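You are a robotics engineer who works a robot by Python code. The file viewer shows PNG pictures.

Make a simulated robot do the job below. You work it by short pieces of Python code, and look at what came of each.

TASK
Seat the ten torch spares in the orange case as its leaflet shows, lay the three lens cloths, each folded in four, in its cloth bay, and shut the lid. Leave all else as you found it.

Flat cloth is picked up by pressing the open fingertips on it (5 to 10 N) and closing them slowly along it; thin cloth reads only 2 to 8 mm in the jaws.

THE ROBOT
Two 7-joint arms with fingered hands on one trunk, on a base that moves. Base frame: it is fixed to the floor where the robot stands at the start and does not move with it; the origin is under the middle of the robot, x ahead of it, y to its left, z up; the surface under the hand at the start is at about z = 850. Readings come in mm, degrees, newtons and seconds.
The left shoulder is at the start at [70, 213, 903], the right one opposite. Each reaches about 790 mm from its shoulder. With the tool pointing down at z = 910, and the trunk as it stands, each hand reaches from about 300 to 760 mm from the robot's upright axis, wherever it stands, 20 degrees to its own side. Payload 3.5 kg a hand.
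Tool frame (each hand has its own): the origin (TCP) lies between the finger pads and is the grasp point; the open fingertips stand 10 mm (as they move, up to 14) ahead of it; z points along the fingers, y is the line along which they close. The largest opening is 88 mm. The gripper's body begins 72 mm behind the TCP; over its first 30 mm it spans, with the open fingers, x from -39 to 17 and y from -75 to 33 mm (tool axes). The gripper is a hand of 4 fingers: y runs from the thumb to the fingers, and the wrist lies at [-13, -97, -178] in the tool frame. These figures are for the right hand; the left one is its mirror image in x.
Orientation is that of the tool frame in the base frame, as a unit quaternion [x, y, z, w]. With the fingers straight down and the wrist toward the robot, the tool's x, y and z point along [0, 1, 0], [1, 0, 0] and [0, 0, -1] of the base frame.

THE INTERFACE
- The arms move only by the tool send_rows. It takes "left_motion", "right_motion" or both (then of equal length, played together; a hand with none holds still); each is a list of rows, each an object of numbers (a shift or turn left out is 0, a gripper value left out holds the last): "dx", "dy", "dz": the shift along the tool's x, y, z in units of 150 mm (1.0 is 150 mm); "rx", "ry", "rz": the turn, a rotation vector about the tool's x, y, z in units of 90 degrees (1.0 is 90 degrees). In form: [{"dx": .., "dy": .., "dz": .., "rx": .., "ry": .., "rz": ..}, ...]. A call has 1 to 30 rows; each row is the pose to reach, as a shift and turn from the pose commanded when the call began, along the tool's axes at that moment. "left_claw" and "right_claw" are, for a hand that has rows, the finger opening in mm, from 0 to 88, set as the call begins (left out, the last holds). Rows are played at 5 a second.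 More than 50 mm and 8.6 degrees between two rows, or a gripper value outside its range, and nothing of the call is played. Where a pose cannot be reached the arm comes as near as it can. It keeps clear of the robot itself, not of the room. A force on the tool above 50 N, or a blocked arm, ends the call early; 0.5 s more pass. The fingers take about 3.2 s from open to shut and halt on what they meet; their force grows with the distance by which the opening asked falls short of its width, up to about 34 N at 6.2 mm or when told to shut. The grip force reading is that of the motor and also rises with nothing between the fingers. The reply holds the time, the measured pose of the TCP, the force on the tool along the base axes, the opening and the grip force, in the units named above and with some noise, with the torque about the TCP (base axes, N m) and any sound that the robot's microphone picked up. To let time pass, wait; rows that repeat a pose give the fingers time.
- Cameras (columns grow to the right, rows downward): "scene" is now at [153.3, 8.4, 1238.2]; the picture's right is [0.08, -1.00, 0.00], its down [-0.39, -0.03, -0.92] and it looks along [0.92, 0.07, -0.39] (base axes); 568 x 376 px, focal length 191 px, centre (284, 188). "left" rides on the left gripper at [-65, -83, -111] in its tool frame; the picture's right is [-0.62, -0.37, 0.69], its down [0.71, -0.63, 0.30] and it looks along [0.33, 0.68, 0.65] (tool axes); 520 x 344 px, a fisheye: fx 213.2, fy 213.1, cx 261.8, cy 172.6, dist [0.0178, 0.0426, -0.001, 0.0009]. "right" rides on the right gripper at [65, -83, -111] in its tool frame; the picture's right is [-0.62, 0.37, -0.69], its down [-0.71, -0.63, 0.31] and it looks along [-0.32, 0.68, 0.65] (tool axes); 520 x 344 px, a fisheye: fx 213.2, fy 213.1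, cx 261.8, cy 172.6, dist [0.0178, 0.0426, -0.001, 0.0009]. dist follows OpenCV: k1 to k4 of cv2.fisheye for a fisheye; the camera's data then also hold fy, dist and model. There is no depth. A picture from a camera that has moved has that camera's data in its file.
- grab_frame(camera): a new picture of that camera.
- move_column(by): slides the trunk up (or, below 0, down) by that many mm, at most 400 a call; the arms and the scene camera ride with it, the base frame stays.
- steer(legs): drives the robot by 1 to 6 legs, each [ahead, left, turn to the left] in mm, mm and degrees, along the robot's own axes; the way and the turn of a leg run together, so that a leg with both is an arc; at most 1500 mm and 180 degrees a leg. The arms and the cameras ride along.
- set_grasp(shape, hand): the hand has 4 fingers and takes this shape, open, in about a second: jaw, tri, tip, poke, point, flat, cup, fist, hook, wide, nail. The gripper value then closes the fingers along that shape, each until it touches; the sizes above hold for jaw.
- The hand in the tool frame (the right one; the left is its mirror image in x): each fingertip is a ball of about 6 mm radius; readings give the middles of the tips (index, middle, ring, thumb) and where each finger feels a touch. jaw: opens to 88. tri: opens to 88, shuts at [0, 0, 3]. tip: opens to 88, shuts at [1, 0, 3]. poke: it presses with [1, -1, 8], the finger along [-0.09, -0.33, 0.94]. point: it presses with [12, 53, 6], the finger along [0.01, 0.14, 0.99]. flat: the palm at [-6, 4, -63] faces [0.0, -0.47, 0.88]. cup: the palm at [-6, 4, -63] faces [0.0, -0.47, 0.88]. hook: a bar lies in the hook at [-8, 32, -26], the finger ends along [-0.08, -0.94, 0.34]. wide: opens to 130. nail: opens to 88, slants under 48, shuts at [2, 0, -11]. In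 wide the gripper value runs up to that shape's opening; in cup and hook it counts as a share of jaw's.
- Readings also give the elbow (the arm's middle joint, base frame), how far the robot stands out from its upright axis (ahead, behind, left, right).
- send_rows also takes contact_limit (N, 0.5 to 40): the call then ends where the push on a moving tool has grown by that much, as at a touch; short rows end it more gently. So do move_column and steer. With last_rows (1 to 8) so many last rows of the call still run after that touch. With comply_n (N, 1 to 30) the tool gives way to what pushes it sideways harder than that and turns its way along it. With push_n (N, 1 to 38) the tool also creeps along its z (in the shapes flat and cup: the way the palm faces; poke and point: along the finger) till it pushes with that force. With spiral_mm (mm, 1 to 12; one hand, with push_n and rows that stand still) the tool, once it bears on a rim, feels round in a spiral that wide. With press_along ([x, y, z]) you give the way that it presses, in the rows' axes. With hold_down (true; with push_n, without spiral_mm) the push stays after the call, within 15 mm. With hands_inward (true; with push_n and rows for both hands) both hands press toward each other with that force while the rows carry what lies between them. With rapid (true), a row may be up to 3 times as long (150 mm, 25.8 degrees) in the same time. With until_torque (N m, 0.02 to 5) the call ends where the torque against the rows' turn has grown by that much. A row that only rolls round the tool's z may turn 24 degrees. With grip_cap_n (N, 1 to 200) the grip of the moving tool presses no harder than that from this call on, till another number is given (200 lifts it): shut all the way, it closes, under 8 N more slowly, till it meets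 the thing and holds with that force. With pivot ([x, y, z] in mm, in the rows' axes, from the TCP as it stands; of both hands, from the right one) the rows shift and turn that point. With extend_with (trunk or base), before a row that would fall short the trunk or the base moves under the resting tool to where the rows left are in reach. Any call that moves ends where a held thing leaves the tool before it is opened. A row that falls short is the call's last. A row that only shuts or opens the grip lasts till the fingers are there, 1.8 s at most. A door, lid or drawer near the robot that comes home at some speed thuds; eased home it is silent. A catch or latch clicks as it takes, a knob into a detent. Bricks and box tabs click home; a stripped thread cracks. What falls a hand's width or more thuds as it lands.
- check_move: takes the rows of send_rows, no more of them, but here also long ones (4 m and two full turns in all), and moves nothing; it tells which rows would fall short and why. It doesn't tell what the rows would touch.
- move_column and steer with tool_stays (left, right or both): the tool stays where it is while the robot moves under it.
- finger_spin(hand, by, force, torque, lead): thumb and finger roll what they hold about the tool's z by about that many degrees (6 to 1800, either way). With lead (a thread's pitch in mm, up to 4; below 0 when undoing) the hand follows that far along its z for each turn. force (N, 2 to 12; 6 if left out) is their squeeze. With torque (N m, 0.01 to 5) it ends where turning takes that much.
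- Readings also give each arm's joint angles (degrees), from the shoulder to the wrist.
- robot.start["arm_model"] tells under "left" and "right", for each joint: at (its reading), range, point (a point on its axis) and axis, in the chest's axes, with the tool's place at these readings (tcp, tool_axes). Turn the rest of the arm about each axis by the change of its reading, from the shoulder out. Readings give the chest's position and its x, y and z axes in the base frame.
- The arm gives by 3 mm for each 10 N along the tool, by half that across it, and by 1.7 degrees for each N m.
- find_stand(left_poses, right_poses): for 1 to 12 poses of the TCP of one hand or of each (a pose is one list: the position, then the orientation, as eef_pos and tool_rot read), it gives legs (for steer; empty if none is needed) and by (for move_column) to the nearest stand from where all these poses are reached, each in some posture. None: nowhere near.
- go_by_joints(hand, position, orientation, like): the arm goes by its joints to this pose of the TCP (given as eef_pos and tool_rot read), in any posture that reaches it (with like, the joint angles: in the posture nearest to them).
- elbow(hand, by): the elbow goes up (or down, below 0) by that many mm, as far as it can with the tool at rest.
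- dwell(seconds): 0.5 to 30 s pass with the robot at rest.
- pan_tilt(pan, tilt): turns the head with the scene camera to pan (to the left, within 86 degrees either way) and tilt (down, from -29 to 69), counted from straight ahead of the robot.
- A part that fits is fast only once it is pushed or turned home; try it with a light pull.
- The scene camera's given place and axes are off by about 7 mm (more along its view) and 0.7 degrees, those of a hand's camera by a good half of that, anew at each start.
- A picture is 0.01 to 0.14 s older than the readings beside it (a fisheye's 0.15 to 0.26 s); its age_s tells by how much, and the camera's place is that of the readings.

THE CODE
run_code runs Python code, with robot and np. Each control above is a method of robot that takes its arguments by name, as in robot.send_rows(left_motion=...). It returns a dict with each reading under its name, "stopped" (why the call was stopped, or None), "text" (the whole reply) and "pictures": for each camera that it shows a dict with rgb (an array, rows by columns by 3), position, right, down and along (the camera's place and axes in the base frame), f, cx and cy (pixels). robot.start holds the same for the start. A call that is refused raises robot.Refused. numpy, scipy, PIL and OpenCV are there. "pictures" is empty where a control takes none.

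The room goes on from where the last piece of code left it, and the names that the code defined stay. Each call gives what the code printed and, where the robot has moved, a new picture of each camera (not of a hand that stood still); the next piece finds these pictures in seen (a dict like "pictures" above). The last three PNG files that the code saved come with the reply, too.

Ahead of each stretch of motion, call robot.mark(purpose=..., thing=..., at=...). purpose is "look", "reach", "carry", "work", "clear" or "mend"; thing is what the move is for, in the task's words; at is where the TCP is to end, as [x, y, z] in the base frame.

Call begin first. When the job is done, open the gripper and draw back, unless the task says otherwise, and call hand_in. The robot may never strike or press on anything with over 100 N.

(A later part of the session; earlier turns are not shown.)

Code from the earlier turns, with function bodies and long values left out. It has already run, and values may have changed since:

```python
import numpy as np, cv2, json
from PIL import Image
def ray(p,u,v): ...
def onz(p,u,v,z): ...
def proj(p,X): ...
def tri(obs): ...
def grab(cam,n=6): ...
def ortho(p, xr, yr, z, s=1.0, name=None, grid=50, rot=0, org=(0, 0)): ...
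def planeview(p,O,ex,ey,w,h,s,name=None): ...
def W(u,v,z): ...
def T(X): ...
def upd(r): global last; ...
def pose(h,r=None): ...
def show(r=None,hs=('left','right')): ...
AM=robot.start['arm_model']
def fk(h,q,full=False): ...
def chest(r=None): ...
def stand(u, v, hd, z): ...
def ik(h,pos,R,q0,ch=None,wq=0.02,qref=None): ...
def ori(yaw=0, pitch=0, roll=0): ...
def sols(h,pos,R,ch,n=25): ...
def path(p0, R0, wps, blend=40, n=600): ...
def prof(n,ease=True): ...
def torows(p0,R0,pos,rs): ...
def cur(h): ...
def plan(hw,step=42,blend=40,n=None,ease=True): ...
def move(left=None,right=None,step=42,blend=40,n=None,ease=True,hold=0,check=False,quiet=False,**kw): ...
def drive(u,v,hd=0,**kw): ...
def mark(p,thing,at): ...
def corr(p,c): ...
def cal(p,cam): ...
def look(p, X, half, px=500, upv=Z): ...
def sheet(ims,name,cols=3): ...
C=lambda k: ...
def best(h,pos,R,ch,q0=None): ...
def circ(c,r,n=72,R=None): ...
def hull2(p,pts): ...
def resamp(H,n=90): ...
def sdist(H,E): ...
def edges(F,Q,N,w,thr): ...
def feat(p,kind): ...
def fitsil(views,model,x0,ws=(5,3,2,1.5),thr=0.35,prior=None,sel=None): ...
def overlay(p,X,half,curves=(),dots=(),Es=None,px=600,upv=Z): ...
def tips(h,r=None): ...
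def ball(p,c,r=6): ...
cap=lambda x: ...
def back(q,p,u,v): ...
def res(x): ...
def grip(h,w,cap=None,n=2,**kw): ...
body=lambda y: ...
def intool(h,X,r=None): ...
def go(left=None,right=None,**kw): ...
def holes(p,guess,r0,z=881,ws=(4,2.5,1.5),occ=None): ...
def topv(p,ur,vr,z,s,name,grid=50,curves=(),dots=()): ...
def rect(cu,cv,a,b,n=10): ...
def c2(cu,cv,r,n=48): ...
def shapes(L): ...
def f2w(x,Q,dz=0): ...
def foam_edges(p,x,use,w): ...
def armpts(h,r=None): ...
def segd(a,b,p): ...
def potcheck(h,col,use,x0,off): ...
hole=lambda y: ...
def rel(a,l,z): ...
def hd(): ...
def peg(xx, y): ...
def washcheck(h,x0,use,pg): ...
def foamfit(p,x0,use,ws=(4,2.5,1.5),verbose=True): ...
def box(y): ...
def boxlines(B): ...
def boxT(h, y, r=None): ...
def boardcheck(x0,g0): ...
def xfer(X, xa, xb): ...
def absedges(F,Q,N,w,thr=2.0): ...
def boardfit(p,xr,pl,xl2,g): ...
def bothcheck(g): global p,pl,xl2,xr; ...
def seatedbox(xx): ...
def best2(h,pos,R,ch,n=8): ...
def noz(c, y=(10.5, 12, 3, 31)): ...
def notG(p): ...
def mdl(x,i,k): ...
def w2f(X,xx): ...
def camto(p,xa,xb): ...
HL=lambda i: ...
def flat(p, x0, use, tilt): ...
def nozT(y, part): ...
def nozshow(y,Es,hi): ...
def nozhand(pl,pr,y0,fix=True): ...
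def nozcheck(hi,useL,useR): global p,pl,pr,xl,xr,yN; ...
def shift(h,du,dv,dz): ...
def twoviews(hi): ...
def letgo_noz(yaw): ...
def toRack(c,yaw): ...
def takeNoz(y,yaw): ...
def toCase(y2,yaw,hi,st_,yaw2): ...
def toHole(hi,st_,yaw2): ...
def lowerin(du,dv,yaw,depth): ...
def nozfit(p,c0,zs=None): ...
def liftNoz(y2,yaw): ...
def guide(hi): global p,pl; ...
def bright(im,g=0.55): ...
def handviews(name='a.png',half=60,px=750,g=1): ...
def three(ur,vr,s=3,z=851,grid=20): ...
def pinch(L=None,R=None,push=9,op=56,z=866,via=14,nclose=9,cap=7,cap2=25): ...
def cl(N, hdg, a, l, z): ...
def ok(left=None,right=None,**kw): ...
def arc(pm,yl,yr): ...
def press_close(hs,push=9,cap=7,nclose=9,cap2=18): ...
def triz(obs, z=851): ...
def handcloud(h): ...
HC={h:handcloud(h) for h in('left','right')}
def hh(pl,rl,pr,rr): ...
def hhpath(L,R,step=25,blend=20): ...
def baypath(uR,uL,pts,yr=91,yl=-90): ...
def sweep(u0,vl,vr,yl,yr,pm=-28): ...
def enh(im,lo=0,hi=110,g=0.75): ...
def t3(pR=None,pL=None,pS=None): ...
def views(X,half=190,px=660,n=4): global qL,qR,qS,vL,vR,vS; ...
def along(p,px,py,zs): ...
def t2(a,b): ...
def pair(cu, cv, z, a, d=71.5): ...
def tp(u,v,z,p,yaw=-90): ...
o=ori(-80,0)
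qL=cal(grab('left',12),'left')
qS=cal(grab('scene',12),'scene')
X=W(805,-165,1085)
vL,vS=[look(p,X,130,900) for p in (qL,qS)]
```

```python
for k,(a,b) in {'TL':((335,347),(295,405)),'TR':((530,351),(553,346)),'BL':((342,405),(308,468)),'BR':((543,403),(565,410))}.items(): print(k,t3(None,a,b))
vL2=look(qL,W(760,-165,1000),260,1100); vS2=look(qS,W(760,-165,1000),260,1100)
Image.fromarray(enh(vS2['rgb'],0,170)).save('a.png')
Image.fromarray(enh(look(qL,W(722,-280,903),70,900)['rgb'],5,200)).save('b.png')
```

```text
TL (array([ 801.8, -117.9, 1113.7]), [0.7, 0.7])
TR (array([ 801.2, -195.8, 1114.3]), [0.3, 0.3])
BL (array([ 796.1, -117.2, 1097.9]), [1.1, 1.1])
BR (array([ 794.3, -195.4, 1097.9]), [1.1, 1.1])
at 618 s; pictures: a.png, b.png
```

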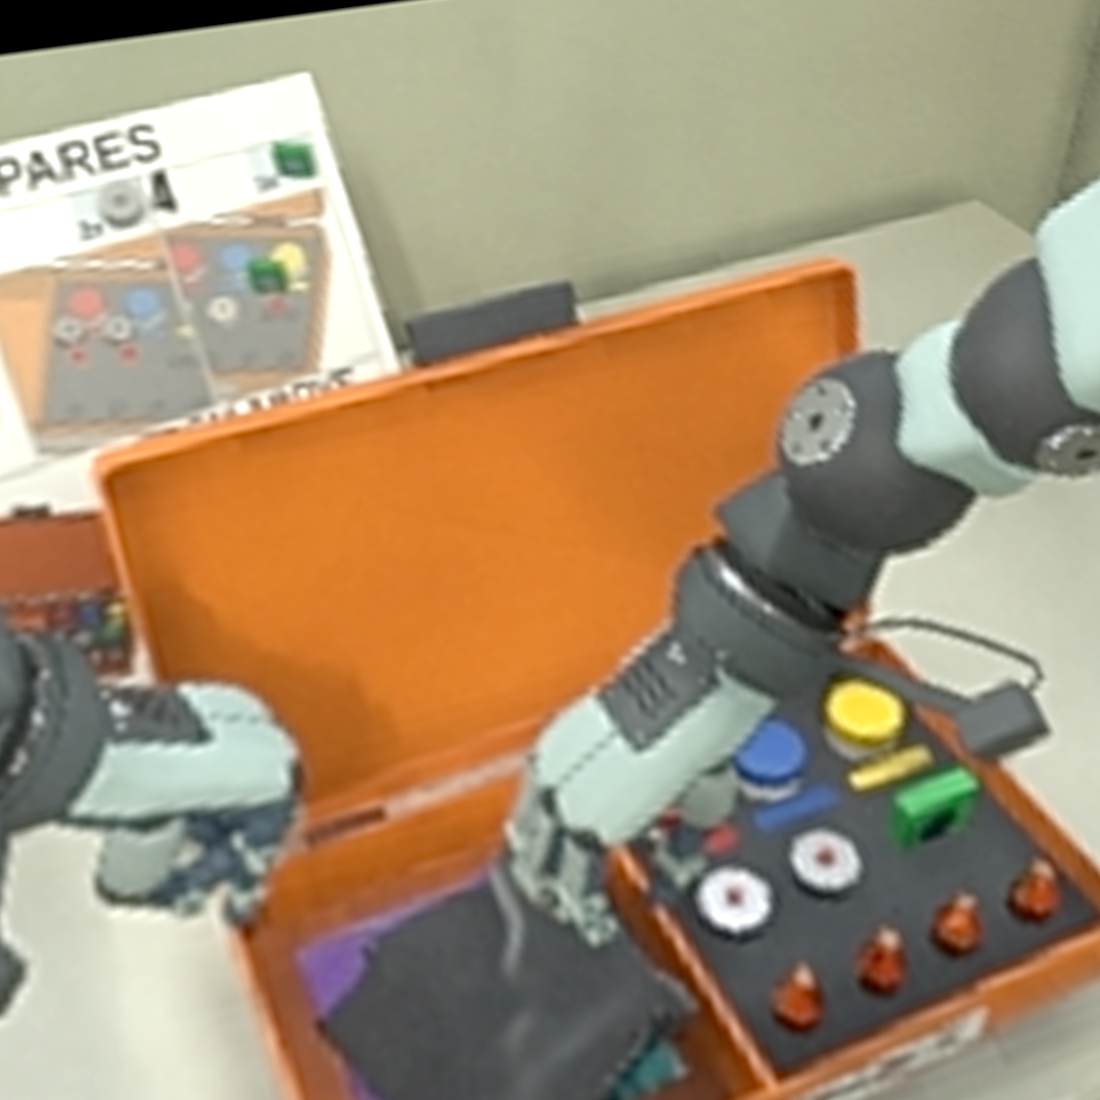

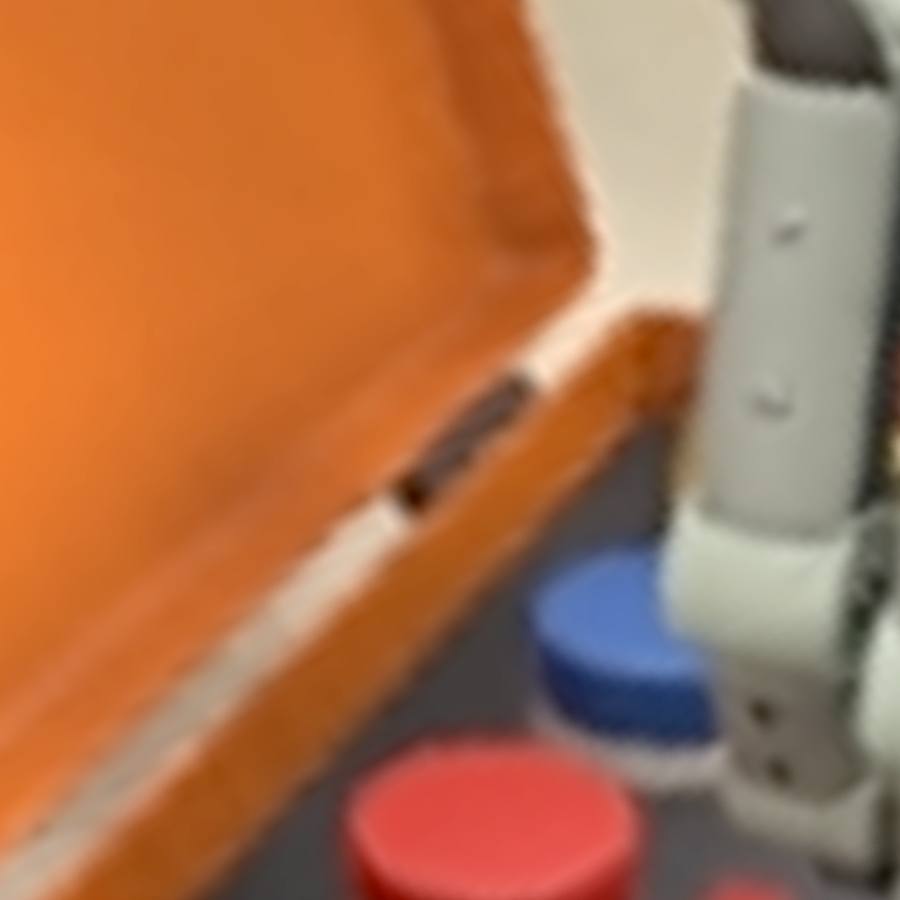

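```python
X,e=tri([(vL2,694,334),(vS2,848,262)]); print('lid top right',T(X),e)
vh=look(qL,W(722,-280,903),70,900)
for z in (898,901,904): print(z,'hinge R ends',T(onz(vh,410,493,z)),T(onz(vh,528,383,z)),'| hinge L scene',T(onz(vS2,310,835,z)),T(onz(vS2,385,815,z)))
# plane v=const intersections of the lid's right rim
def onv(p,x,y,v):
    o,d=ray(p,x,y); a=T(o)[1]; b=T(o+d*1000)[1]; return T(o+d*1000*(v-a)/(b-a))
for vv in (-340,-346): print(vv,onv(vL2,694,334,vv),onv(vL2,760,622,vv))
print('left rim scene',onv(vS2,98,468,22),onv(vS2,160,690,22))
print('left rim L',onv(vL2,240,1030,22),onv(vL2,95,665,22))
Image.fromarray(enh(look(qL,W(797,-157,1100),50,1000)['rgb'],20,170)).save('a.png')
Image.fromarray(enh(look(qL,W(960,100,950),150,1000)['rgb'],20,220)).save('b.png')
```

```text
lid top right [ 782.1 -335.8 1097.6] [2.3, 2.3]
898 hinge R ends [ 725.6 -273.   898. ] [ 724.7 -318.2  898. ] | hinge L scene [730.4 -24.3 898. ] [726.  -60.4 898. ]
901 hinge R ends [ 723.1 -267.5  901. ] [ 722.2 -312.2  901. ] | hinge L scene [728.  -23.8 901. ] [723.7 -59.8 901. ]
904 hinge R ends [ 720.6 -262.1  904. ] [ 719.7 -306.1  904. ] | hinge L scene [725.7 -23.4 904. ] [721.3 -59.1 904. ]
-340 [ 782.3 -340.  1096.2] [ 722.7 -340.   915.5]
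-346 [ 785.4 -346.  1096.1] [ 725.  -346.   912.9]
left rim scene [ 795.3   22.  1088. ] [773.9  22.  977.6]
left rim L [729.1  22.  902.8] [ 787.6   22.  1003.5]
at 618 s; pictures: a.png, b.png
```

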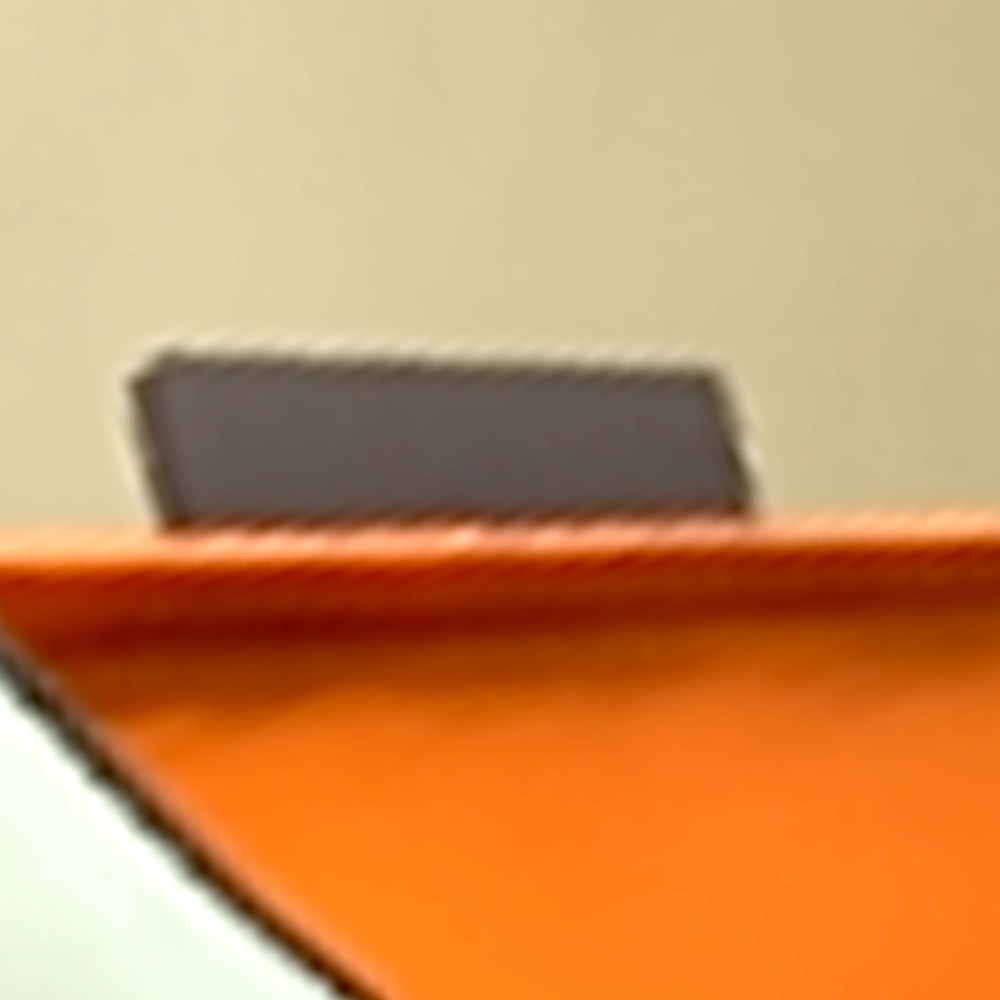

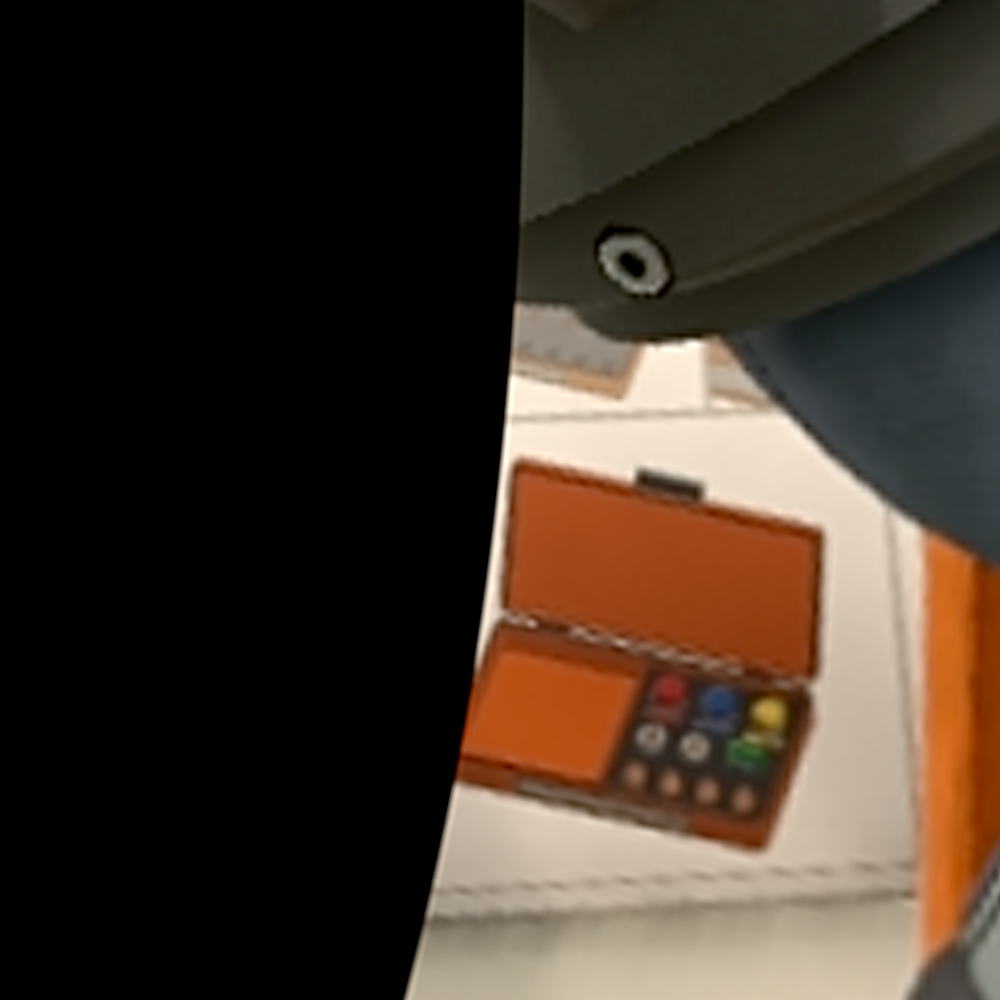

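```python
HU,HZ=727,902   # hinge in the right arm's frame
def lidpt(a,r,n):
    a=np.radians(a); return HU-r*np.cos(a)+n*np.sin(a), HZ+r*np.sin(a)+n*np.cos(a)
def lidpose(a,p,r=216,n=9.5,v=-156,yaw=0):
    u,z=lidpt(a,r,n); o=ori(yaw,p); return (W(u,v,z)-o.apply([0,0,3]),o)
print(lidpt(108,227,7),lidpt(0,216,9.5))
for bu in (178,140,100):
  for cz in (1181,1100):
    ch=stand(bu,66,-0.3,cz); print('base',bu,cz)
    for a,p in [(108,-8),(108,2),(80,15),(55,35),(25,55),(0,62),(0,74)]:
        print('  ',a,p,best2('right',*lidpose(a,p),ch))
```

```text
(np.float64(803.8042533371791), np.float64(1115.7267102383753)) (np.float64(511.0), np.float64(911.5))
base 178 1181
   108 -8 ([134.0, 18.0, 35.0, 70.0, 45.0, -29.0, -34.0], 0.0, [466.9, -224.6, 1361.6])
   108 2 ([137.0, 26.0, 39.0, 83.0, 43.0, -12.0, -31.0], 0.0, [448.2, -259.9, 1365.2])
   80 15 ([154.0, 42.0, 39.0, 123.0, 48.0, 14.0, -19.0], 0.0, [365.6, -331.4, 1380.1])
   55 35 ([161.0, 42.0, 17.0, 144.0, 26.0, 48.0, -22.0], 49.6, [341.5, -340.8, 1384.4])
   25 55 ([83.0, 55.0, 65.0, 144.0, 84.0, 115.0, 9.0], 85.4, [432.2, -374.7, 1147.0])
   0 62 ([109.0, -2.0, -5.0, 143.0, -1.0, 115.0, 5.0], 123.1, [532.4, -139.3, 1251.3])
   0 74 ([109.0, -1.0, -4.0, 137.0, -0.0, 115.0, 4.0], 169.4, [532.4, -144.7, 1251.6])
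base 178 1100
   108 -8 ([140.0, 11.0, 27.0, 59.0, 43.0, -45.0, -33.0], 0.0, [452.6, -190.8, 1307.0])
   108 2 ([142.0, 21.0, 39.0, 74.0, 48.0, -24.0, -34.0], 0.0, [433.1, -237.9, 1310.5])
   80 15 ([159.0, 41.0, 46.0, 115.0, 56.0, 0.0, -22.0], 0.0, [344.7, -327.5, 1313.8])
   55 35 ([170.0, 52.0, 41.0, 144.0, 57.0, 26.0, -9.0], 32.7, [298.3, -369.0, 1290.3])
   25 55 ([122.0, -13.0, -17.0, 144.0, -1.0, 115.0, 21.0], 116.9, [503.7, -90.4, 1232.1])
   0 62 ([82.0, 55.0, 68.0, 144.0, 84.0, 115.0, 7.0], 119.4, [430.6, -375.4, 1061.6])
   0 74 ([84.0, 55.0, 70.0, 144.0, 84.0, 115.0, 6.0], 153.7, [432.1, -375.6, 1071.5])
base 140 1181
   108 -8 ([128.0, 10.0, 28.0, 54.0, 38.0, -39.0, -32.0], 0.0, [452.9, -189.7, 1340.7])
   108 2 ([131.0, 20.0, 37.0, 70.0, 40.0, -18.0, -33.0], 0.0, [434.0, -233.4, 1351.0])
   80 15 ([149.0, 38.0, 39.0, 114.0, 44.0, 12.0, -22.0], 0.0, [349.6, -317.4, 1377.9])
   55 35 ([156.0, 43.0, 23.0, 144.0, 32.0, 53.0, -18.0], 13.9, [320.2, -342.3, 1374.1])
   25 55 ([113.0, -23.0, -23.0, 144.0, -24.0, 115.0, 9.0], 50.4, [471.0, -44.1, 1265.9])
   0 62 ([107.0, -2.0, -5.0, 137.0, -0.0, 115.0, 5.0], 97.9, [496.8, -143.1, 1240.9])
   0 74 ([106.0, -1.0, -4.0, 130.0, -0.0, 115.0, 4.0], 144.1, [497.7, -146.8, 1236.5])
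base 140 1100
   108 -8 ([132.0, 4.0, 15.0, 43.0, 29.0, -57.0, -25.0], 0.0, [444.3, -162.2, 1276.7])
   108 2 ([137.0, 14.0, 33.0, 60.0, 42.0, -32.0, -34.0], 0.0, [421.5, -205.8, 1296.0])
   80 15 ([155.0, 37.0, 45.0, 106.0, 51.0, -1.0, -26.0], 0.0, [329.1, -310.6, 1315.6])
   55 35 ([170.0, 46.0, 33.0, 144.0, 49.0, 35.0, -8.0], 1.6, [266.6, -348.0, 1310.6])
   25 55 ([126.0, -4.0, -10.0, 144.0, 9.0, 115.0, 19.0], 85.0, [461.6, -131.7, 1250.3])
   0 62 ([83.0, 55.0, 68.0, 144.0, 84.0, 115.0, 7.0], 86.4, [393.6, -375.1, 1065.5])
   0 74 ([85.0, 55.0, 71.0, 144.0, 84.0, 115.0, 5.0], 125.4, [394.9, -375.3, 1074.7])
base 100 1181
   108 -8 ([118.0, 3.0, 12.0, 32.0, 21.0, -55.0, -20.0], 0.0, [440.6, -157.0, 1293.8])
   108 2 ([125.0, 12.0, 32.0, 53.0, 35.0, -27.0, -33.0], 0.0, [419.7, -197.6, 1327.2])
   80 15 ([144.0, 34.0, 38.0, 104.0, 40.0, 9.0, -26.0], 0.0, [333.1, -300.4, 1373.2])
   55 35 ([148.0, 48.0, 30.0, 138.0, 34.0, 53.0, -23.0], 0.0, [296.2, -356.4, 1347.4])
   25 55 ([85.0, 55.0, 67.0, 144.0, 84.0, 115.0, 8.0], 13.1, [355.5, -374.5, 1152.9])
   0 62 ([105.0, -1.0, -4.0, 131.0, -0.0, 115.0, 5.0], 71.1, [458.9, -145.1, 1229.8])
   0 74 ([103.0, -1.0, -4.0, 123.0, -0.0, 115.0, 4.0], 117.0, [460.2, -148.6, 1220.9])
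base 100 1100
   108 -8 ([115.0, 2.0, 0.0, 11.0, 0.0, -74.0, -2.0], 6.2, [446.3, -158.0, 1197.6])
   108 2 ([129.0, 6.0, 21.0, 41.0, 30.0, -45.0, -28.0], 0.0, [412.1, -168.8, 1264.9])
   80 15 ([150.0, 33.0, 43.0, 96.0, 47.0, -3.0, -29.0], 0.0, [313.9, -290.8, 1314.1])
   55 35 ([127.0, 60.0, 82.0, 135.0, 73.0, 38.0, -20.0], 0.0, [304.9, -389.1, 1203.0])
   25 55 ([134.0, -3.0, -6.0, 144.0, 11.0, 105.0, 18.0], 53.1, [398.2, -136.4, 1284.8])
   0 62 ([83.0, 55.0, 70.0, 144.0, 84.0, 115.0, 6.0], 54.5, [354.4, -375.0, 1068.7])
   0 74 ([123.0, -2.0, -5.0, 141.0, -0.0, 115.0, 5.0], 100.2, [429.9, -140.7, 1236.0])
at 618 s; pictures: none, as the robot has not moved
```

```python
print(np.round(HC['right']).tolist())
for j in robot.start['arm_model']['right']['joints'] if 'joints' in robot.start['arm_model']['right'] else [robot.start['arm_model']['right']]: print(j)
qR=cal(grab('right',8),'right')
vt=look(qR,pose('right')[0]+pose('right')[1].apply([0,-10,-15]),50,900)
Image.fromarray(enh(vt['rgb'],10,190)).save('a.png')
```

```text
[[8.0, 34.0, 2.0, 9.0], [8.0, 37.0, -4.0, 9.0], [8.0, 40.0, -11.0, 9.0], [8.0, 44.0, -17.0, 9.0], [8.0, 47.0, -24.0, 9.0], [8.0, 50.0, -30.0, 9.0], [8.0, 50.0, -30.0, 11.0], [8.0, 47.0, -39.0, 11.0], [8.0, 44.0, -48.0, 11.0], [8.0, 41.0, -57.0, 11.0], [8.0, 38.0, -66.0, 11.0], [8.0, 35.0, -75.0, 11.0], [-9.0, 34.0, 2.0, 9.0], [-9.0, 37.0, -4.0, 9.0], [-9.0, 40.0, -11.0, 9.0], [-9.0, 44.0, -17.0, 9.0], [-9.0, 47.0, -24.0, 9.0], [-9.0, 50.0, -30.0, 9.0], [-9.0, 50.0, -30.0, 11.0], [-9.0, 47.0, -39.0, 11.0], [-9.0, 44.0, -48.0, 11.0], [-9.0, 41.0, -57.0, 11.0], [-9.0, 38.0, -66.0, 11.0], [-9.0, 35.0, -75.0, 11.0], [-27.0, 34.0, 2.0, 9.0], [-27.0, 37.0, -4.0, 9.0], [-27.0, 40.0, -11.0, 9.0], [-27.0, 44.0, -17.0, 9.0], [-27.0, 47.0, -24.0, 9.0], [-27.0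, 50.0, -30.0, 9.0], [-27.0, 50.0, -30.0, 11.0], [-27.0, 47.0, -39.0, 11.0], [-27.0, 44.0, -48.0, 11.0], [-27.0, 41.0, -57.0, 11.0], [-27.0, 38.0, -66.0, 11.0], [-27.0, 35.0, -75.0, 11.0], [0.0, -34.0, 2.0, 10.0], [0.0, -36.0, -6.0, 10.0], [0.0, -37.0, -15.0, 10.0], [0.0, -39.0, -23.0, 10.0], [0.0, -40.0, -32.0, 10.0], [0.0, -42.0, -40.0, 10.0], [0.0, -42.0, -40.0, 17.0], [-0.0, -41.0, -49.0, 17.0], [-1.0, -39.0, -58.0, 17.0], [-1.0, -38.0, -67.0, 17.0], [-2.0, -36.0, -76.0, 17.0], [-2.0, -35.0, -85.0, 17.0], [0.0, 15.0, -85.0, 20.0], [0.0, 3.0, -94.0, 20.0], [0.0, -9.0, -103.0, 20.0], [0.0, -21.0, -112.0, 20.0], [0.0, -33.0, -121.0, 20.0], [0.0, -45.0, -130.0, 20.0], [0.0, -20.0, -85.0, 18.0], [0.0, -28.0, -88.0, 18.0], [0.0, -36.0, -91.0, 18.0], [0.0, -44.0, -94.0, 18.0], [0.0, -52.0, -97.0, 18.0], [0.0, -60.0, -100.0, 18.0], [-20.0, 15.0, -85.0, 20.0], [-20.0, 3.0, -94.0, 20.0], [-20.0, -9.0, -103.0, 20.0], [-20.0, -21.0, -112.0, 20.0], [-20.0, -33.0, -121.0, 20.0], [-20.0, -45.0, -130.0, 20.0], [-20.0, -20.0, -85.0, 18.0], [-20.0, -28.0, -88.0, 18.0], [-20.0, -36.0, -91.0, 18.0], [-20.0, -44.0, -94.0, 18.0], [-20.0, -52.0, -97.0, 18.0], [-20.0, -60.0, -100.0, 18.0], [-13.0, -65.0, -135.0, 38.0], [-13.0, -71.0, -144.0, 38.0], [-13.0, -78.0, -152.0, 38.0], [-13.0, -84.0, -161.0, 38.0], [-13.0, -91.0, -169.0, 38.0], [-13.0, -97.0, -178.0, 38.0], [20.0, -75.0, -135.0, 12.0], [29.0, -77.0, -130.0, 12.0], [38.0, -78.0, -125.0, 12.0], [47.0, -80.0, -121.0, 12.0], [56.0, -81.0, -116.0, 12.0], [65.0, -83.0, -111.0, 12.0], [65.0, -83.0, -111.0, 24.0], [70.0, -92.0, -120.0, 24.0]]
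{'at': [156.77, -3.92, 2.4, 30.39, 13.53, -88.8, -8.99], 'range': [[-66.0, 170.0], [-23.0, 147.0], [-147.0, 147.0], [2.0, 144.0], [-84.0, 84.0], [-115.0, 115.0], [-172.0, 172.0]], 'point': [[67.5, -146.0, 0.3], [67.5, -213.5, 0.2], [102.1, -207.5, 81.5], [209.5, -192.2, 259.7], [369.9, -174.6, 414.2], [427.4, -185.9, 456.6], [461.0, -185.9, 413.0]], 'axis': [[0.0, -1.0, -0.0006], [0.92, 0.0002, -0.392], [0.391, 0.0678, 0.9179], [-0.0653, 0.9968, -0.0458], [0.5941, 0.0019, -0.8044], [-0.1241, -0.9878, -0.094], [0.6105, -0.0013, -0.792]], 'slides': [False, False, False, False, False, False, False], 'tcp': [526.2, -173.6, 279.8], 'tool_axes': [[0.0003, 1.0, -0.0014], [0.9999, -0.0003, 0.011], [0.011, -0.0014, -0.9999]]}
at 618 s; pictures: a.png
```

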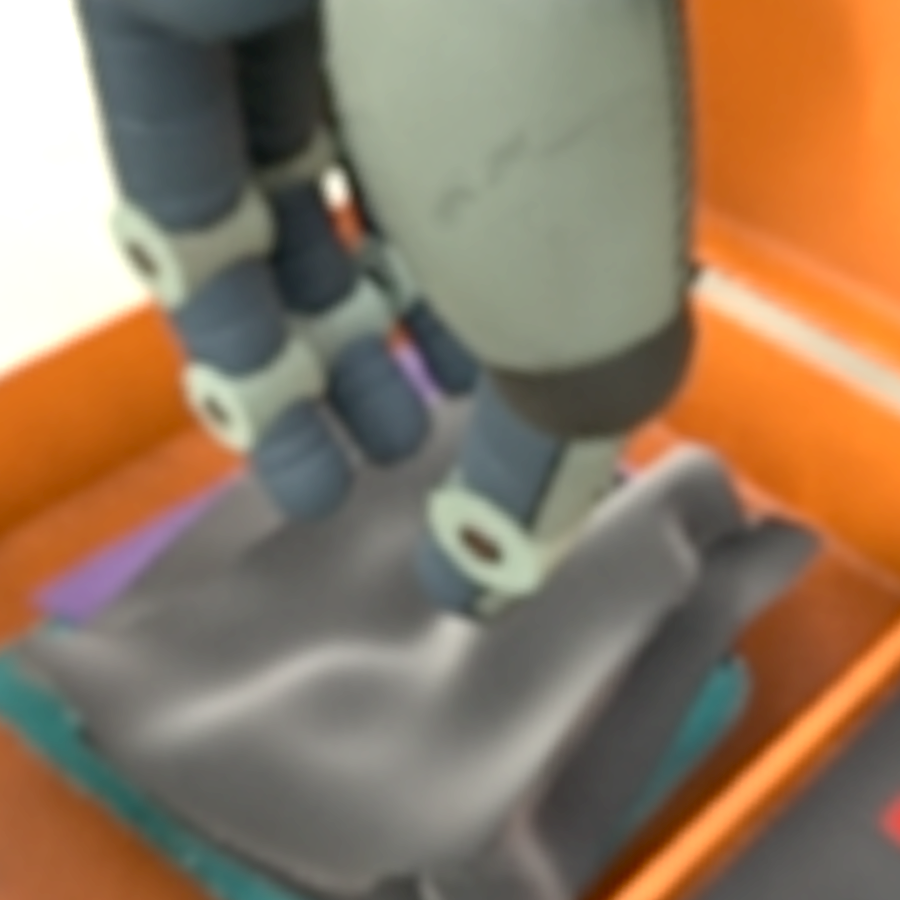

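```python
def ontool(p,x,y,h,xx):
    o,d=ray(p,x,y); P,Rr=pose(h); o=Rr.inv().apply(o-P); d=Rr.inv().apply(d); return np.round(o+d*(xx-o[0])/d[0],1)
for xx in (5,8): print(xx,'IP',ontool(vt,480,545,'right',xx),'DIP',ontool(vt,215,408,'right',xx+6),'PIP',ontool(vt,143,258,'right',xx+7))
print('tip',ontool(vt,455,570,'right',0),'idx',ontool(vt,308,480,'right',5.5),'MCP',ontool(vt,590,350,'right',0))
for w,p in [(56,(285,252)),(36,(281,244)),(29,(281,239)),(13,(273,232)),(0,(270,228))]: print(w,ontool(qL,*p,'left',-7))
rg=np.array(AM['right']['range'])
def chain(bu,bv,hd,cz,seq,yaw=0):
    ch=stand(bu,bv,hd,cz); q=np.array([130,15,35,65,40,-25,-33.]); worst=0; mg=99; out=[]
    for a,p in seq:
        q,e,el=ik('right',*lidpose(a,p,yaw=yaw),q,ch,wq=0.004); worst=max(worst,e); mg=min(mg,np.min(np.minimum(q-rg[:,0],rg[:,1]-q))); out.append(q.tolist())
    return round(worst,1),mg,out
seq=[(108,2),(90,8),(70,17),(50,26),(30,35),(15,41),(0,45)]
for bu in (70,100,130):
  for bv in (66,160,240):
    for cz in (1181,1270):
        print(bu,bv,cz,chain(bu,bv,0,cz,seq)[:2])
```

```text
5 IP [  5.  -19.9 -11.3] DIP [11.  20.6 -7.7] PIP [ 12.   29.1 -26.5]
8 IP [  8.  -22.9 -16.2] DIP [ 14.   15.2 -13.3] PIP [ 15.   23.1 -31.2]
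tip [  0.  -10.8   5.2] idx [ 5.5 10.4  1.4] MCP [  0.  -28.3 -40.9]
56 [ -7.  -38.9 -16. ]
36 [ -7.  -33.3 -15.9]
29 [ -7.  -29.5 -13.4]
13 [ -7.  -24.9 -17.7]
0 [ -7.  -22.  -18.6]
70 66 1181 (1.2, np.float64(0.0))
70 66 1270 (0, np.float64(3.0))
70 160 1181 (0, np.float64(0.0))
70 160 1270 (0, np.float64(0.0))
70 240 1181 (200.5, np.float64(0.0))
70 240 1270 (180.4, np.float64(0.0))
100 66 1181 (29.2, np.float64(0.0))
100 66 1270 (7.8, np.float64(0.0))
100 160 1181 (0.6, np.float64(0.0))
100 160 1270 (0, np.float64(9.0))
100 240 1181 (0, np.float64(0.0))
100 240 1270 (0, np.float64(0.0))
130 66 1181 (56.6, np.float64(0.0))
130 66 1270 (28.4, np.float64(0.0))
130 160 1181 (22.7, np.float64(0.0))
130 160 1270 (0, np.float64(0.0))
130 240 1181 (0, np.float64(0.0))
130 240 1270 (0, np.float64(0.0))
at 618 s; pictures: none, as the robot has not moved
```

```python
res=[]
seq=[(108,3),(90,8),(70,16),(50,24),(30,33),(15,39),(0,43)]
for bu in (70,90,110):
  for bv in (120,160,200):
    for yaw in (0,12,24):
        w,mg,out=chain(bu,bv,0,1181,seq,yaw); res.append((w,-mg,bu,bv,yaw,out))
res.sort(key=lambda t:t[:2])
for t in res[:10]: print(t[:5],t[5][0],t[5][3],t[5][-1])
```

```text
(0, np.float64(-3.0), 90, 120, 12) [121.0, 19.0, 30.0, 45.0, 25.0, -37.0, -47.0] [165.0, 67.0, 15.0, 129.0, 25.0, 21.0, -56.0] [141.0, 141.0, 13.0, 133.0, 4.0, 14.0, -141.0]
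(0, np.float64(-3.0), 110, 120, 24) [123.0, 24.0, 31.0, 50.0, 20.0, -41.0, -56.0] [167.0, 84.0, 23.0, 128.0, 36.0, 8.0, -74.0] [140.0, 144.0, 26.0, 130.0, 25.0, -1.0, -137.0]
(0, np.float64(-2.0), 70, 120, 0) [117.0, 12.0, 25.0, 34.0, 28.0, -38.0, -36.0] [159.0, 49.0, 16.0, 129.0, 25.0, 31.0, -33.0] [152.0, 130.0, -14.0, 134.0, -31.0, 27.0, -150.0]
(0, np.float64(-1.0), 110, 160, 24) [121.0, 26.0, 28.0, 44.0, 18.0, -46.0, -58.0] [164.0, 93.0, 32.0, 122.0, 45.0, 2.0, -82.0] [142.0, 146.0, 35.0, 124.0, 34.0, -7.0, -136.0]
(0, np.float64(-1.0), 110, 200, 24) [118.0, 27.0, 26.0, 35.0, 14.0, -53.0, -59.0] [163.0, 98.0, 38.0, 116.0, 51.0, -3.0, -89.0] [145.0, 146.0, 40.0, 118.0, 40.0, -12.0, -137.0]
(0, np.float64(-0.0), 70, 120, 12) [114.0, 14.0, 25.0, 30.0, 19.0, -46.0, -43.0] [162.0, 57.0, 10.0, 125.0, 14.0, 19.0, -54.0] [160.0, 102.0, -33.0, 130.0, -40.0, 18.0, -130.0]
(0, np.float64(-0.0), 70, 160, 0) [115.0, 15.0, 22.0, 29.0, 24.0, -43.0, -36.0] [165.0, 53.0, 6.0, 126.0, 19.0, 26.0, -43.0] [160.0, 104.0, -35.0, 130.0, -51.0, 25.0, -134.0]
(0, np.float64(-0.0), 70, 160, 12) [110.0, 16.0, 20.0, 20.0, 11.0, -53.0, -39.0] [168.0, 53.0, -5.0, 122.0, 3.0, 12.0, -56.0] [162.0, 93.0, -40.0, 125.0, -47.0, 13.0, -120.0]
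(0, np.float64(-0.0), 70, 200, 0) [110.0, 16.0, 15.0, 19.0, 13.0, -51.0, -31.0] [169.0, 47.0, -10.0, 122.0, 4.0, 20.0, -46.0] [163.0, 94.0, -43.0, 126.0, -55.0, 22.0, -123.0]
(0, np.float64(-0.0), 90, 120, 24) [117.0, 20.0, 29.0, 37.0, 17.0, -48.0, -54.0] [169.0, 69.0, 8.0, 124.0, 18.0, 6.0, -70.0] [162.0, 91.0, -40.0, 127.0, -42.0, 3.0, -121.0]
at 618 s; pictures: none, as the robot has not moved
```

```python
for pe in (35,45):
  seq=[(108,10),(90,10),(70,12),(50,pe*0.45),(30,pe*0.75),(15,pe*0.9),(0,pe)]
  for bu,bv,cz in [(70,66,1181),(50,66,1181),(70,66,1265),(40,66,1265),(70,110,1265),(20,66,1265)]:
    w,mg,out=chain(bu,bv,0,cz,seq); print(pe,bu,bv,cz,w,mg,out[0],out[3],out[4],out[-1])
```

```text
35 70 66 1181 2.1 0.0 [122.0, 14.0, 34.0, 53.0, 31.0, -18.0, -34.0] [151.0, 39.0, 31.0, 125.0, 39.0, 22.0, -18.0] [143.0, 46.0, 26.0, 142.0, 34.0, 54.0, -20.0] [115.0, 9.0, 6.0, 139.0, 26.0, 95.0, 15.0]
35 50 66 1181 0 0.0 [117.0, 10.0, 32.0, 40.0, 30.0, -25.0, -34.0] [149.0, 36.0, 30.0, 120.0, 36.0, 20.0, -19.0] [143.0, 44.0, 25.0, 138.0, 29.0, 52.0, -23.0] [67.0, 58.0, 50.0, 134.0, -84.0, 53.0, -147.0]
35 70 66 1265 0 0.0 [115.0, 16.0, 35.0, 57.0, 26.0, -8.0, -33.0] [137.0, 39.0, 28.0, 125.0, 31.0, 36.0, -22.0] [123.0, 44.0, 10.0, 136.0, -27.0, 65.0, -68.0] [48.0, 54.0, 58.0, 120.0, -84.0, 42.0, -143.0]
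35 40 66 1265 0 0.0 [108.0, 10.0, 33.0, 39.0, 25.0, -18.0, -34.0] [135.0, 36.0, 29.0, 118.0, 28.0, 32.0, -24.0] [125.0, 38.0, 13.0, 130.0, -9.0, 62.0, -48.0] [64.0, 48.0, 41.0, 115.0, -84.0, 50.0, -131.0]
35 70 110 1265 0 0.0 [115.0, 21.0, 33.0, 56.0, 24.0, -10.0, -36.0] [141.0, 48.0, 23.0, 124.0, 26.0, 33.0, -34.0] [123.0, 66.0, 15.0, 135.0, -22.0, 55.0, -84.0] [64.0, 57.0, 37.0, 119.0, -84.0, 41.0, -130.0]
35 20 66 1265 0 14.0 [99.0, 3.0, 18.0, 18.0, 14.0, -32.0, -21.0] [138.0, 22.0, 14.0, 114.0, 14.0, 27.0, -16.0] [128.0, 22.0, 5.0, 126.0, -8.0, 59.0, -30.0] [99.0, -7.0, -14.0, 117.0, -23.0, 89.0, -8.0]
45 70 66 1181 0.4 0.0 [122.0, 14.0, 34.0, 53.0, 31.0, -18.0, -34.0] [151.0, 40.0, 30.0, 128.0, 38.0, 29.0, -18.0] [128.0, 66.0, 34.0, 144.0, 10.0, 66.0, -60.0] [103.0, 25.0, 19.0, 135.0, 43.0, 111.0, 13.0]
45 50 66 1181 0 4.0 [117.0, 10.0, 32.0, 40.0, 30.0, -25.0, -34.0] [149.0, 38.0, 29.0, 124.0, 34.0, 27.0, -19.0] [137.0, 52.0, 21.0, 140.0, 4.0, 64.0, -51.0] [108.0, 12.0, 8.0, 133.0, 26.0, 106.0, 13.0]
45 70 66 1265 0 3.0 [115.0, 16.0, 35.0, 57.0, 26.0, -8.0, -33.0] [136.0, 40.0, 27.0, 128.0, 28.0, 43.0, -24.0] [122.0, -0.0, 4.0, 136.0, 33.0, 84.0, 30.0] [90.0, 10.0, 8.0, 120.0, 25.0, 112.0, 14.0]
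45 40 66 1265 0 0.0 [108.0, 10.0, 33.0, 39.0, 25.0, -18.0, -34.0] [134.0, 38.0, 28.0, 121.0, 25.0, 39.0, -26.0] [107.0, 44.0, 14.0, 129.0, -64.0, 64.0, -102.0] [41.0, 50.0, 66.0, 110.0, -84.0, 33.0, -141.0]
45 70 110 1265 0 0.0 [115.0, 21.0, 33.0, 56.0, 24.0, -10.0, -36.0] [140.0, 51.0, 22.0, 126.0, 21.0, 39.0, -39.0] [102.0, 66.0, 23.0, 134.0, -58.0, 52.0, -116.0] [38.0, 59.0, 65.0, 113.0, -84.0, 27.0, -138.0]
45 20 66 1265 0 13.0 [99.0, 3.0, 18.0, 18.0, 14.0, -32.0, -21.0] [137.0, 23.0, 14.0, 116.0, 12.0, 35.0, -18.0] [123.0, -8.0, -15.0, 127.0, -23.0, 73.0, -6.0] [93.0, -7.0, -13.0, 113.0, -19.0, 102.0, -5.0]
at 618 s; pictures: none, as the robot has not moved
```

```python
mark('reach','lid',W(468,-117,972))
r=drive(55,66,-0.3); show(r,('left','right'))
qS=cal(grab('scene',12),'scene'); qR=cal(grab('right',8),'right'); qL=cal(grab('left',8),'left')
Image.fromarray(enh(topv(qS,(490,760),(-370,50),895,3.6,None,grid=1000),0,150)).save('a.png')
```

```text
stand [56.7 68.8] -0.4 stopped None
t 620.2 stopped: None base [33.1, 82.8, 17.3] chest z 1181.0
left uvz [513.8  24.8 989.1] q [0.971, 0.239, -0.002, -0.003] F [-0.3, 0.2, -0.1] M [-0.03, -0.04, 0.01] w 0.0 g 0.0 J [120.2, 17.6, 55.7, 103.0, 21.7, -16.4, -73.8] elb [ 386.6  345.9 1311.9]
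right uvz [ 467.8 -115.9  971.4] q [-0.161, 0.987, -0.001, 0.001] F [0.5, 0.0, -0.1] M [0.0, 0.06, 0.03] w 13.0 g 0.0 J [144.1, 27.2, 1.0, 116.4, -16.0, -33.8, -97.2] elb [ 303.4 -279.5 1377.1]
  > stops so far: 1
at 620 s; pictures: scene, right, left, a.png
```

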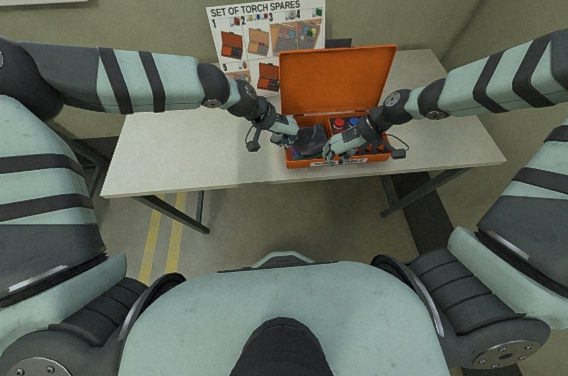

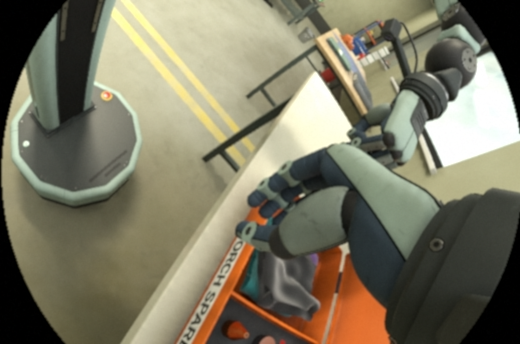

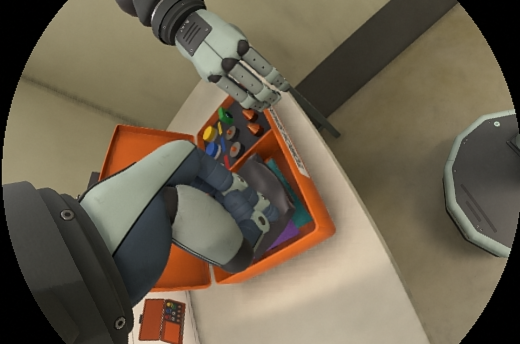

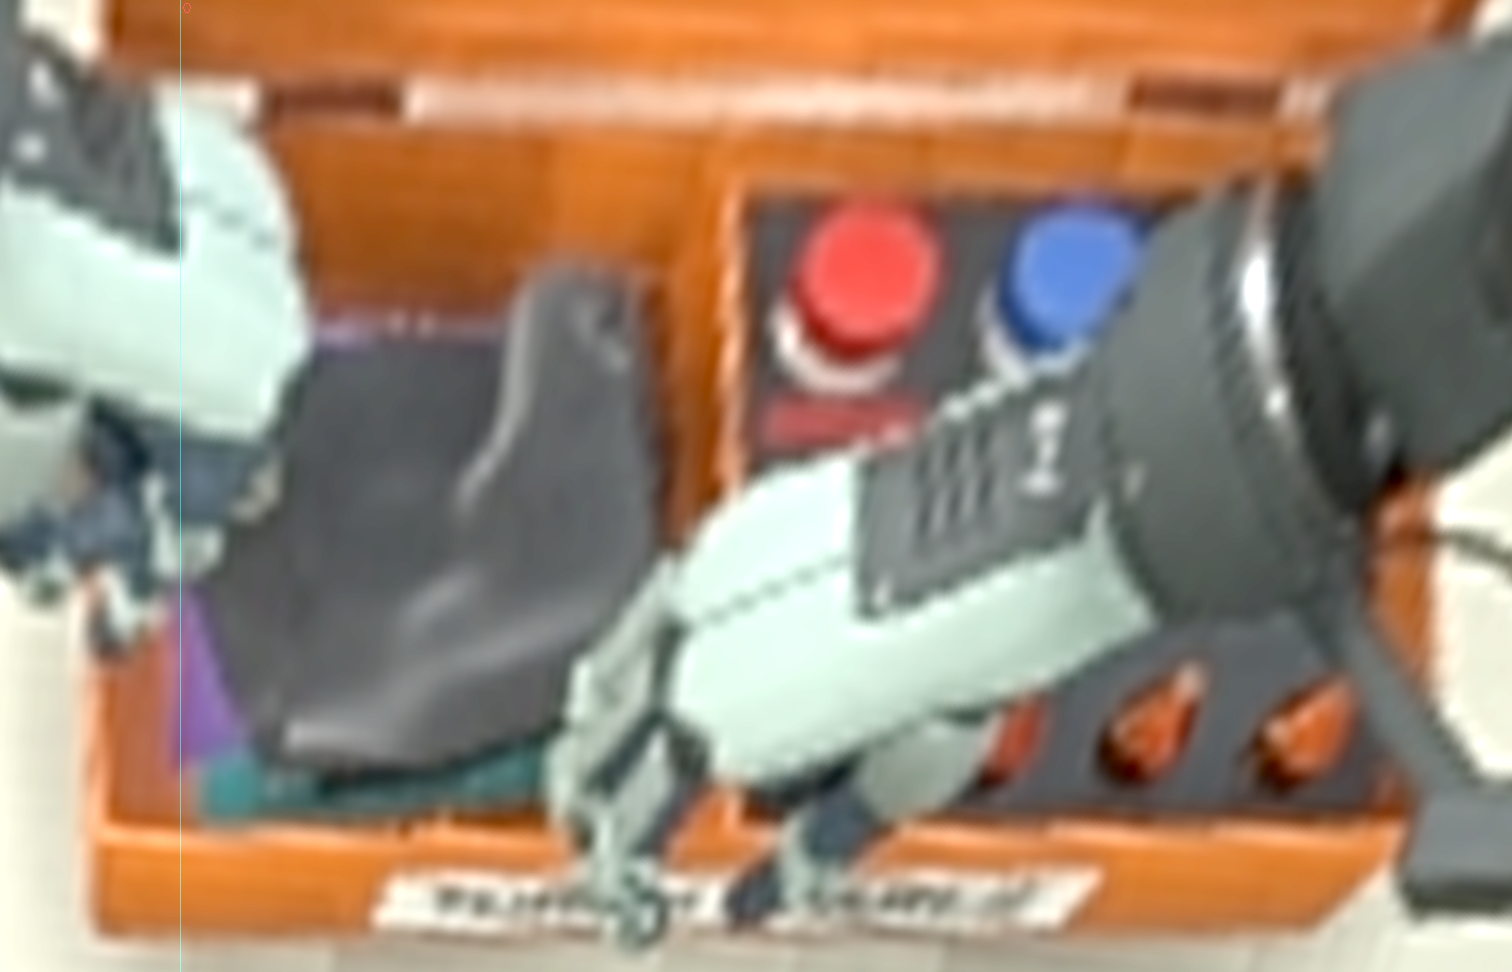

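```python
R=[(W(560,-135,1060),ori(55,0)),(W(700,-152,1150),ori(15,2)),(W(803,-154,1142),ori(0,3))]
L=[(W(490,135,985),ori(-75,0))]
print(ok(L,R,step=40,blend=60)); print(np.round(hhpath(L,R,40,60)))
mark('reach','lid',W(803,-154,1142))
r=go(L,R,step=40,blend=60,right_claw=30)
qS=cal(grab('scene',10),'scene'); qR=cal(grab('right',8),'right'); qL=cal(grab('left',8),'left')
X=W(800,-158,1110)
vL,vS,vR=[look(p,X,75,640) for p in (qL,qS,qR)]
sheet([enh(vL['rgb'],5,190),enh(vS['rgb'],0,160),enh(vR['rgb'],10,220)],'a.png',3)
Image.fromarray(enh(topv(qS,(490,760),(-370,50),895,3.6,None,grid=1000),0,150)).save('b.png')
```

```text
['every row is in reach']
[ 27.  38.  53.  75.  98. 124. 151. 180. 211. 230. 244. 257. 272. 286.
 294.]
t 624.5 stopped: None base [33.2, 82.8, 17.3] chest z 1180.3
left uvz [489.6 135.5 984.9] q [0.96, 0.281, 0.0, -0.001] F [0.3, -0.4, -0.2] M [0.03, 0.04, -0.02] w 0.0 g 0.1 J [126.7, 37.7, 48.1, 118.8, 23.3, -13.2, -80.0] elb [ 338.9  444.  1312.1]
right uvz [ 801.3 -155.2 1142.8] q [0.59, 0.807, 0.021, 0.014] F [0.8, 0.2, 0.0] M [-0.02, 0.09, 0.01] w 29.3 g 0.1 J [119.2, 3.4, 11.3, 31.0, 15.0, -46.9, -16.6] elb [ 397.9 -157.5 1299.2]
  > left joints allow a turn about the tool's z of: [120.0, -170.0]
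  > right joints allow a turn about the tool's z of: [30.0, -10.0]
  > stops so far: 1
at 624 s; pictures: scene, right, left, a.png, b.png
```

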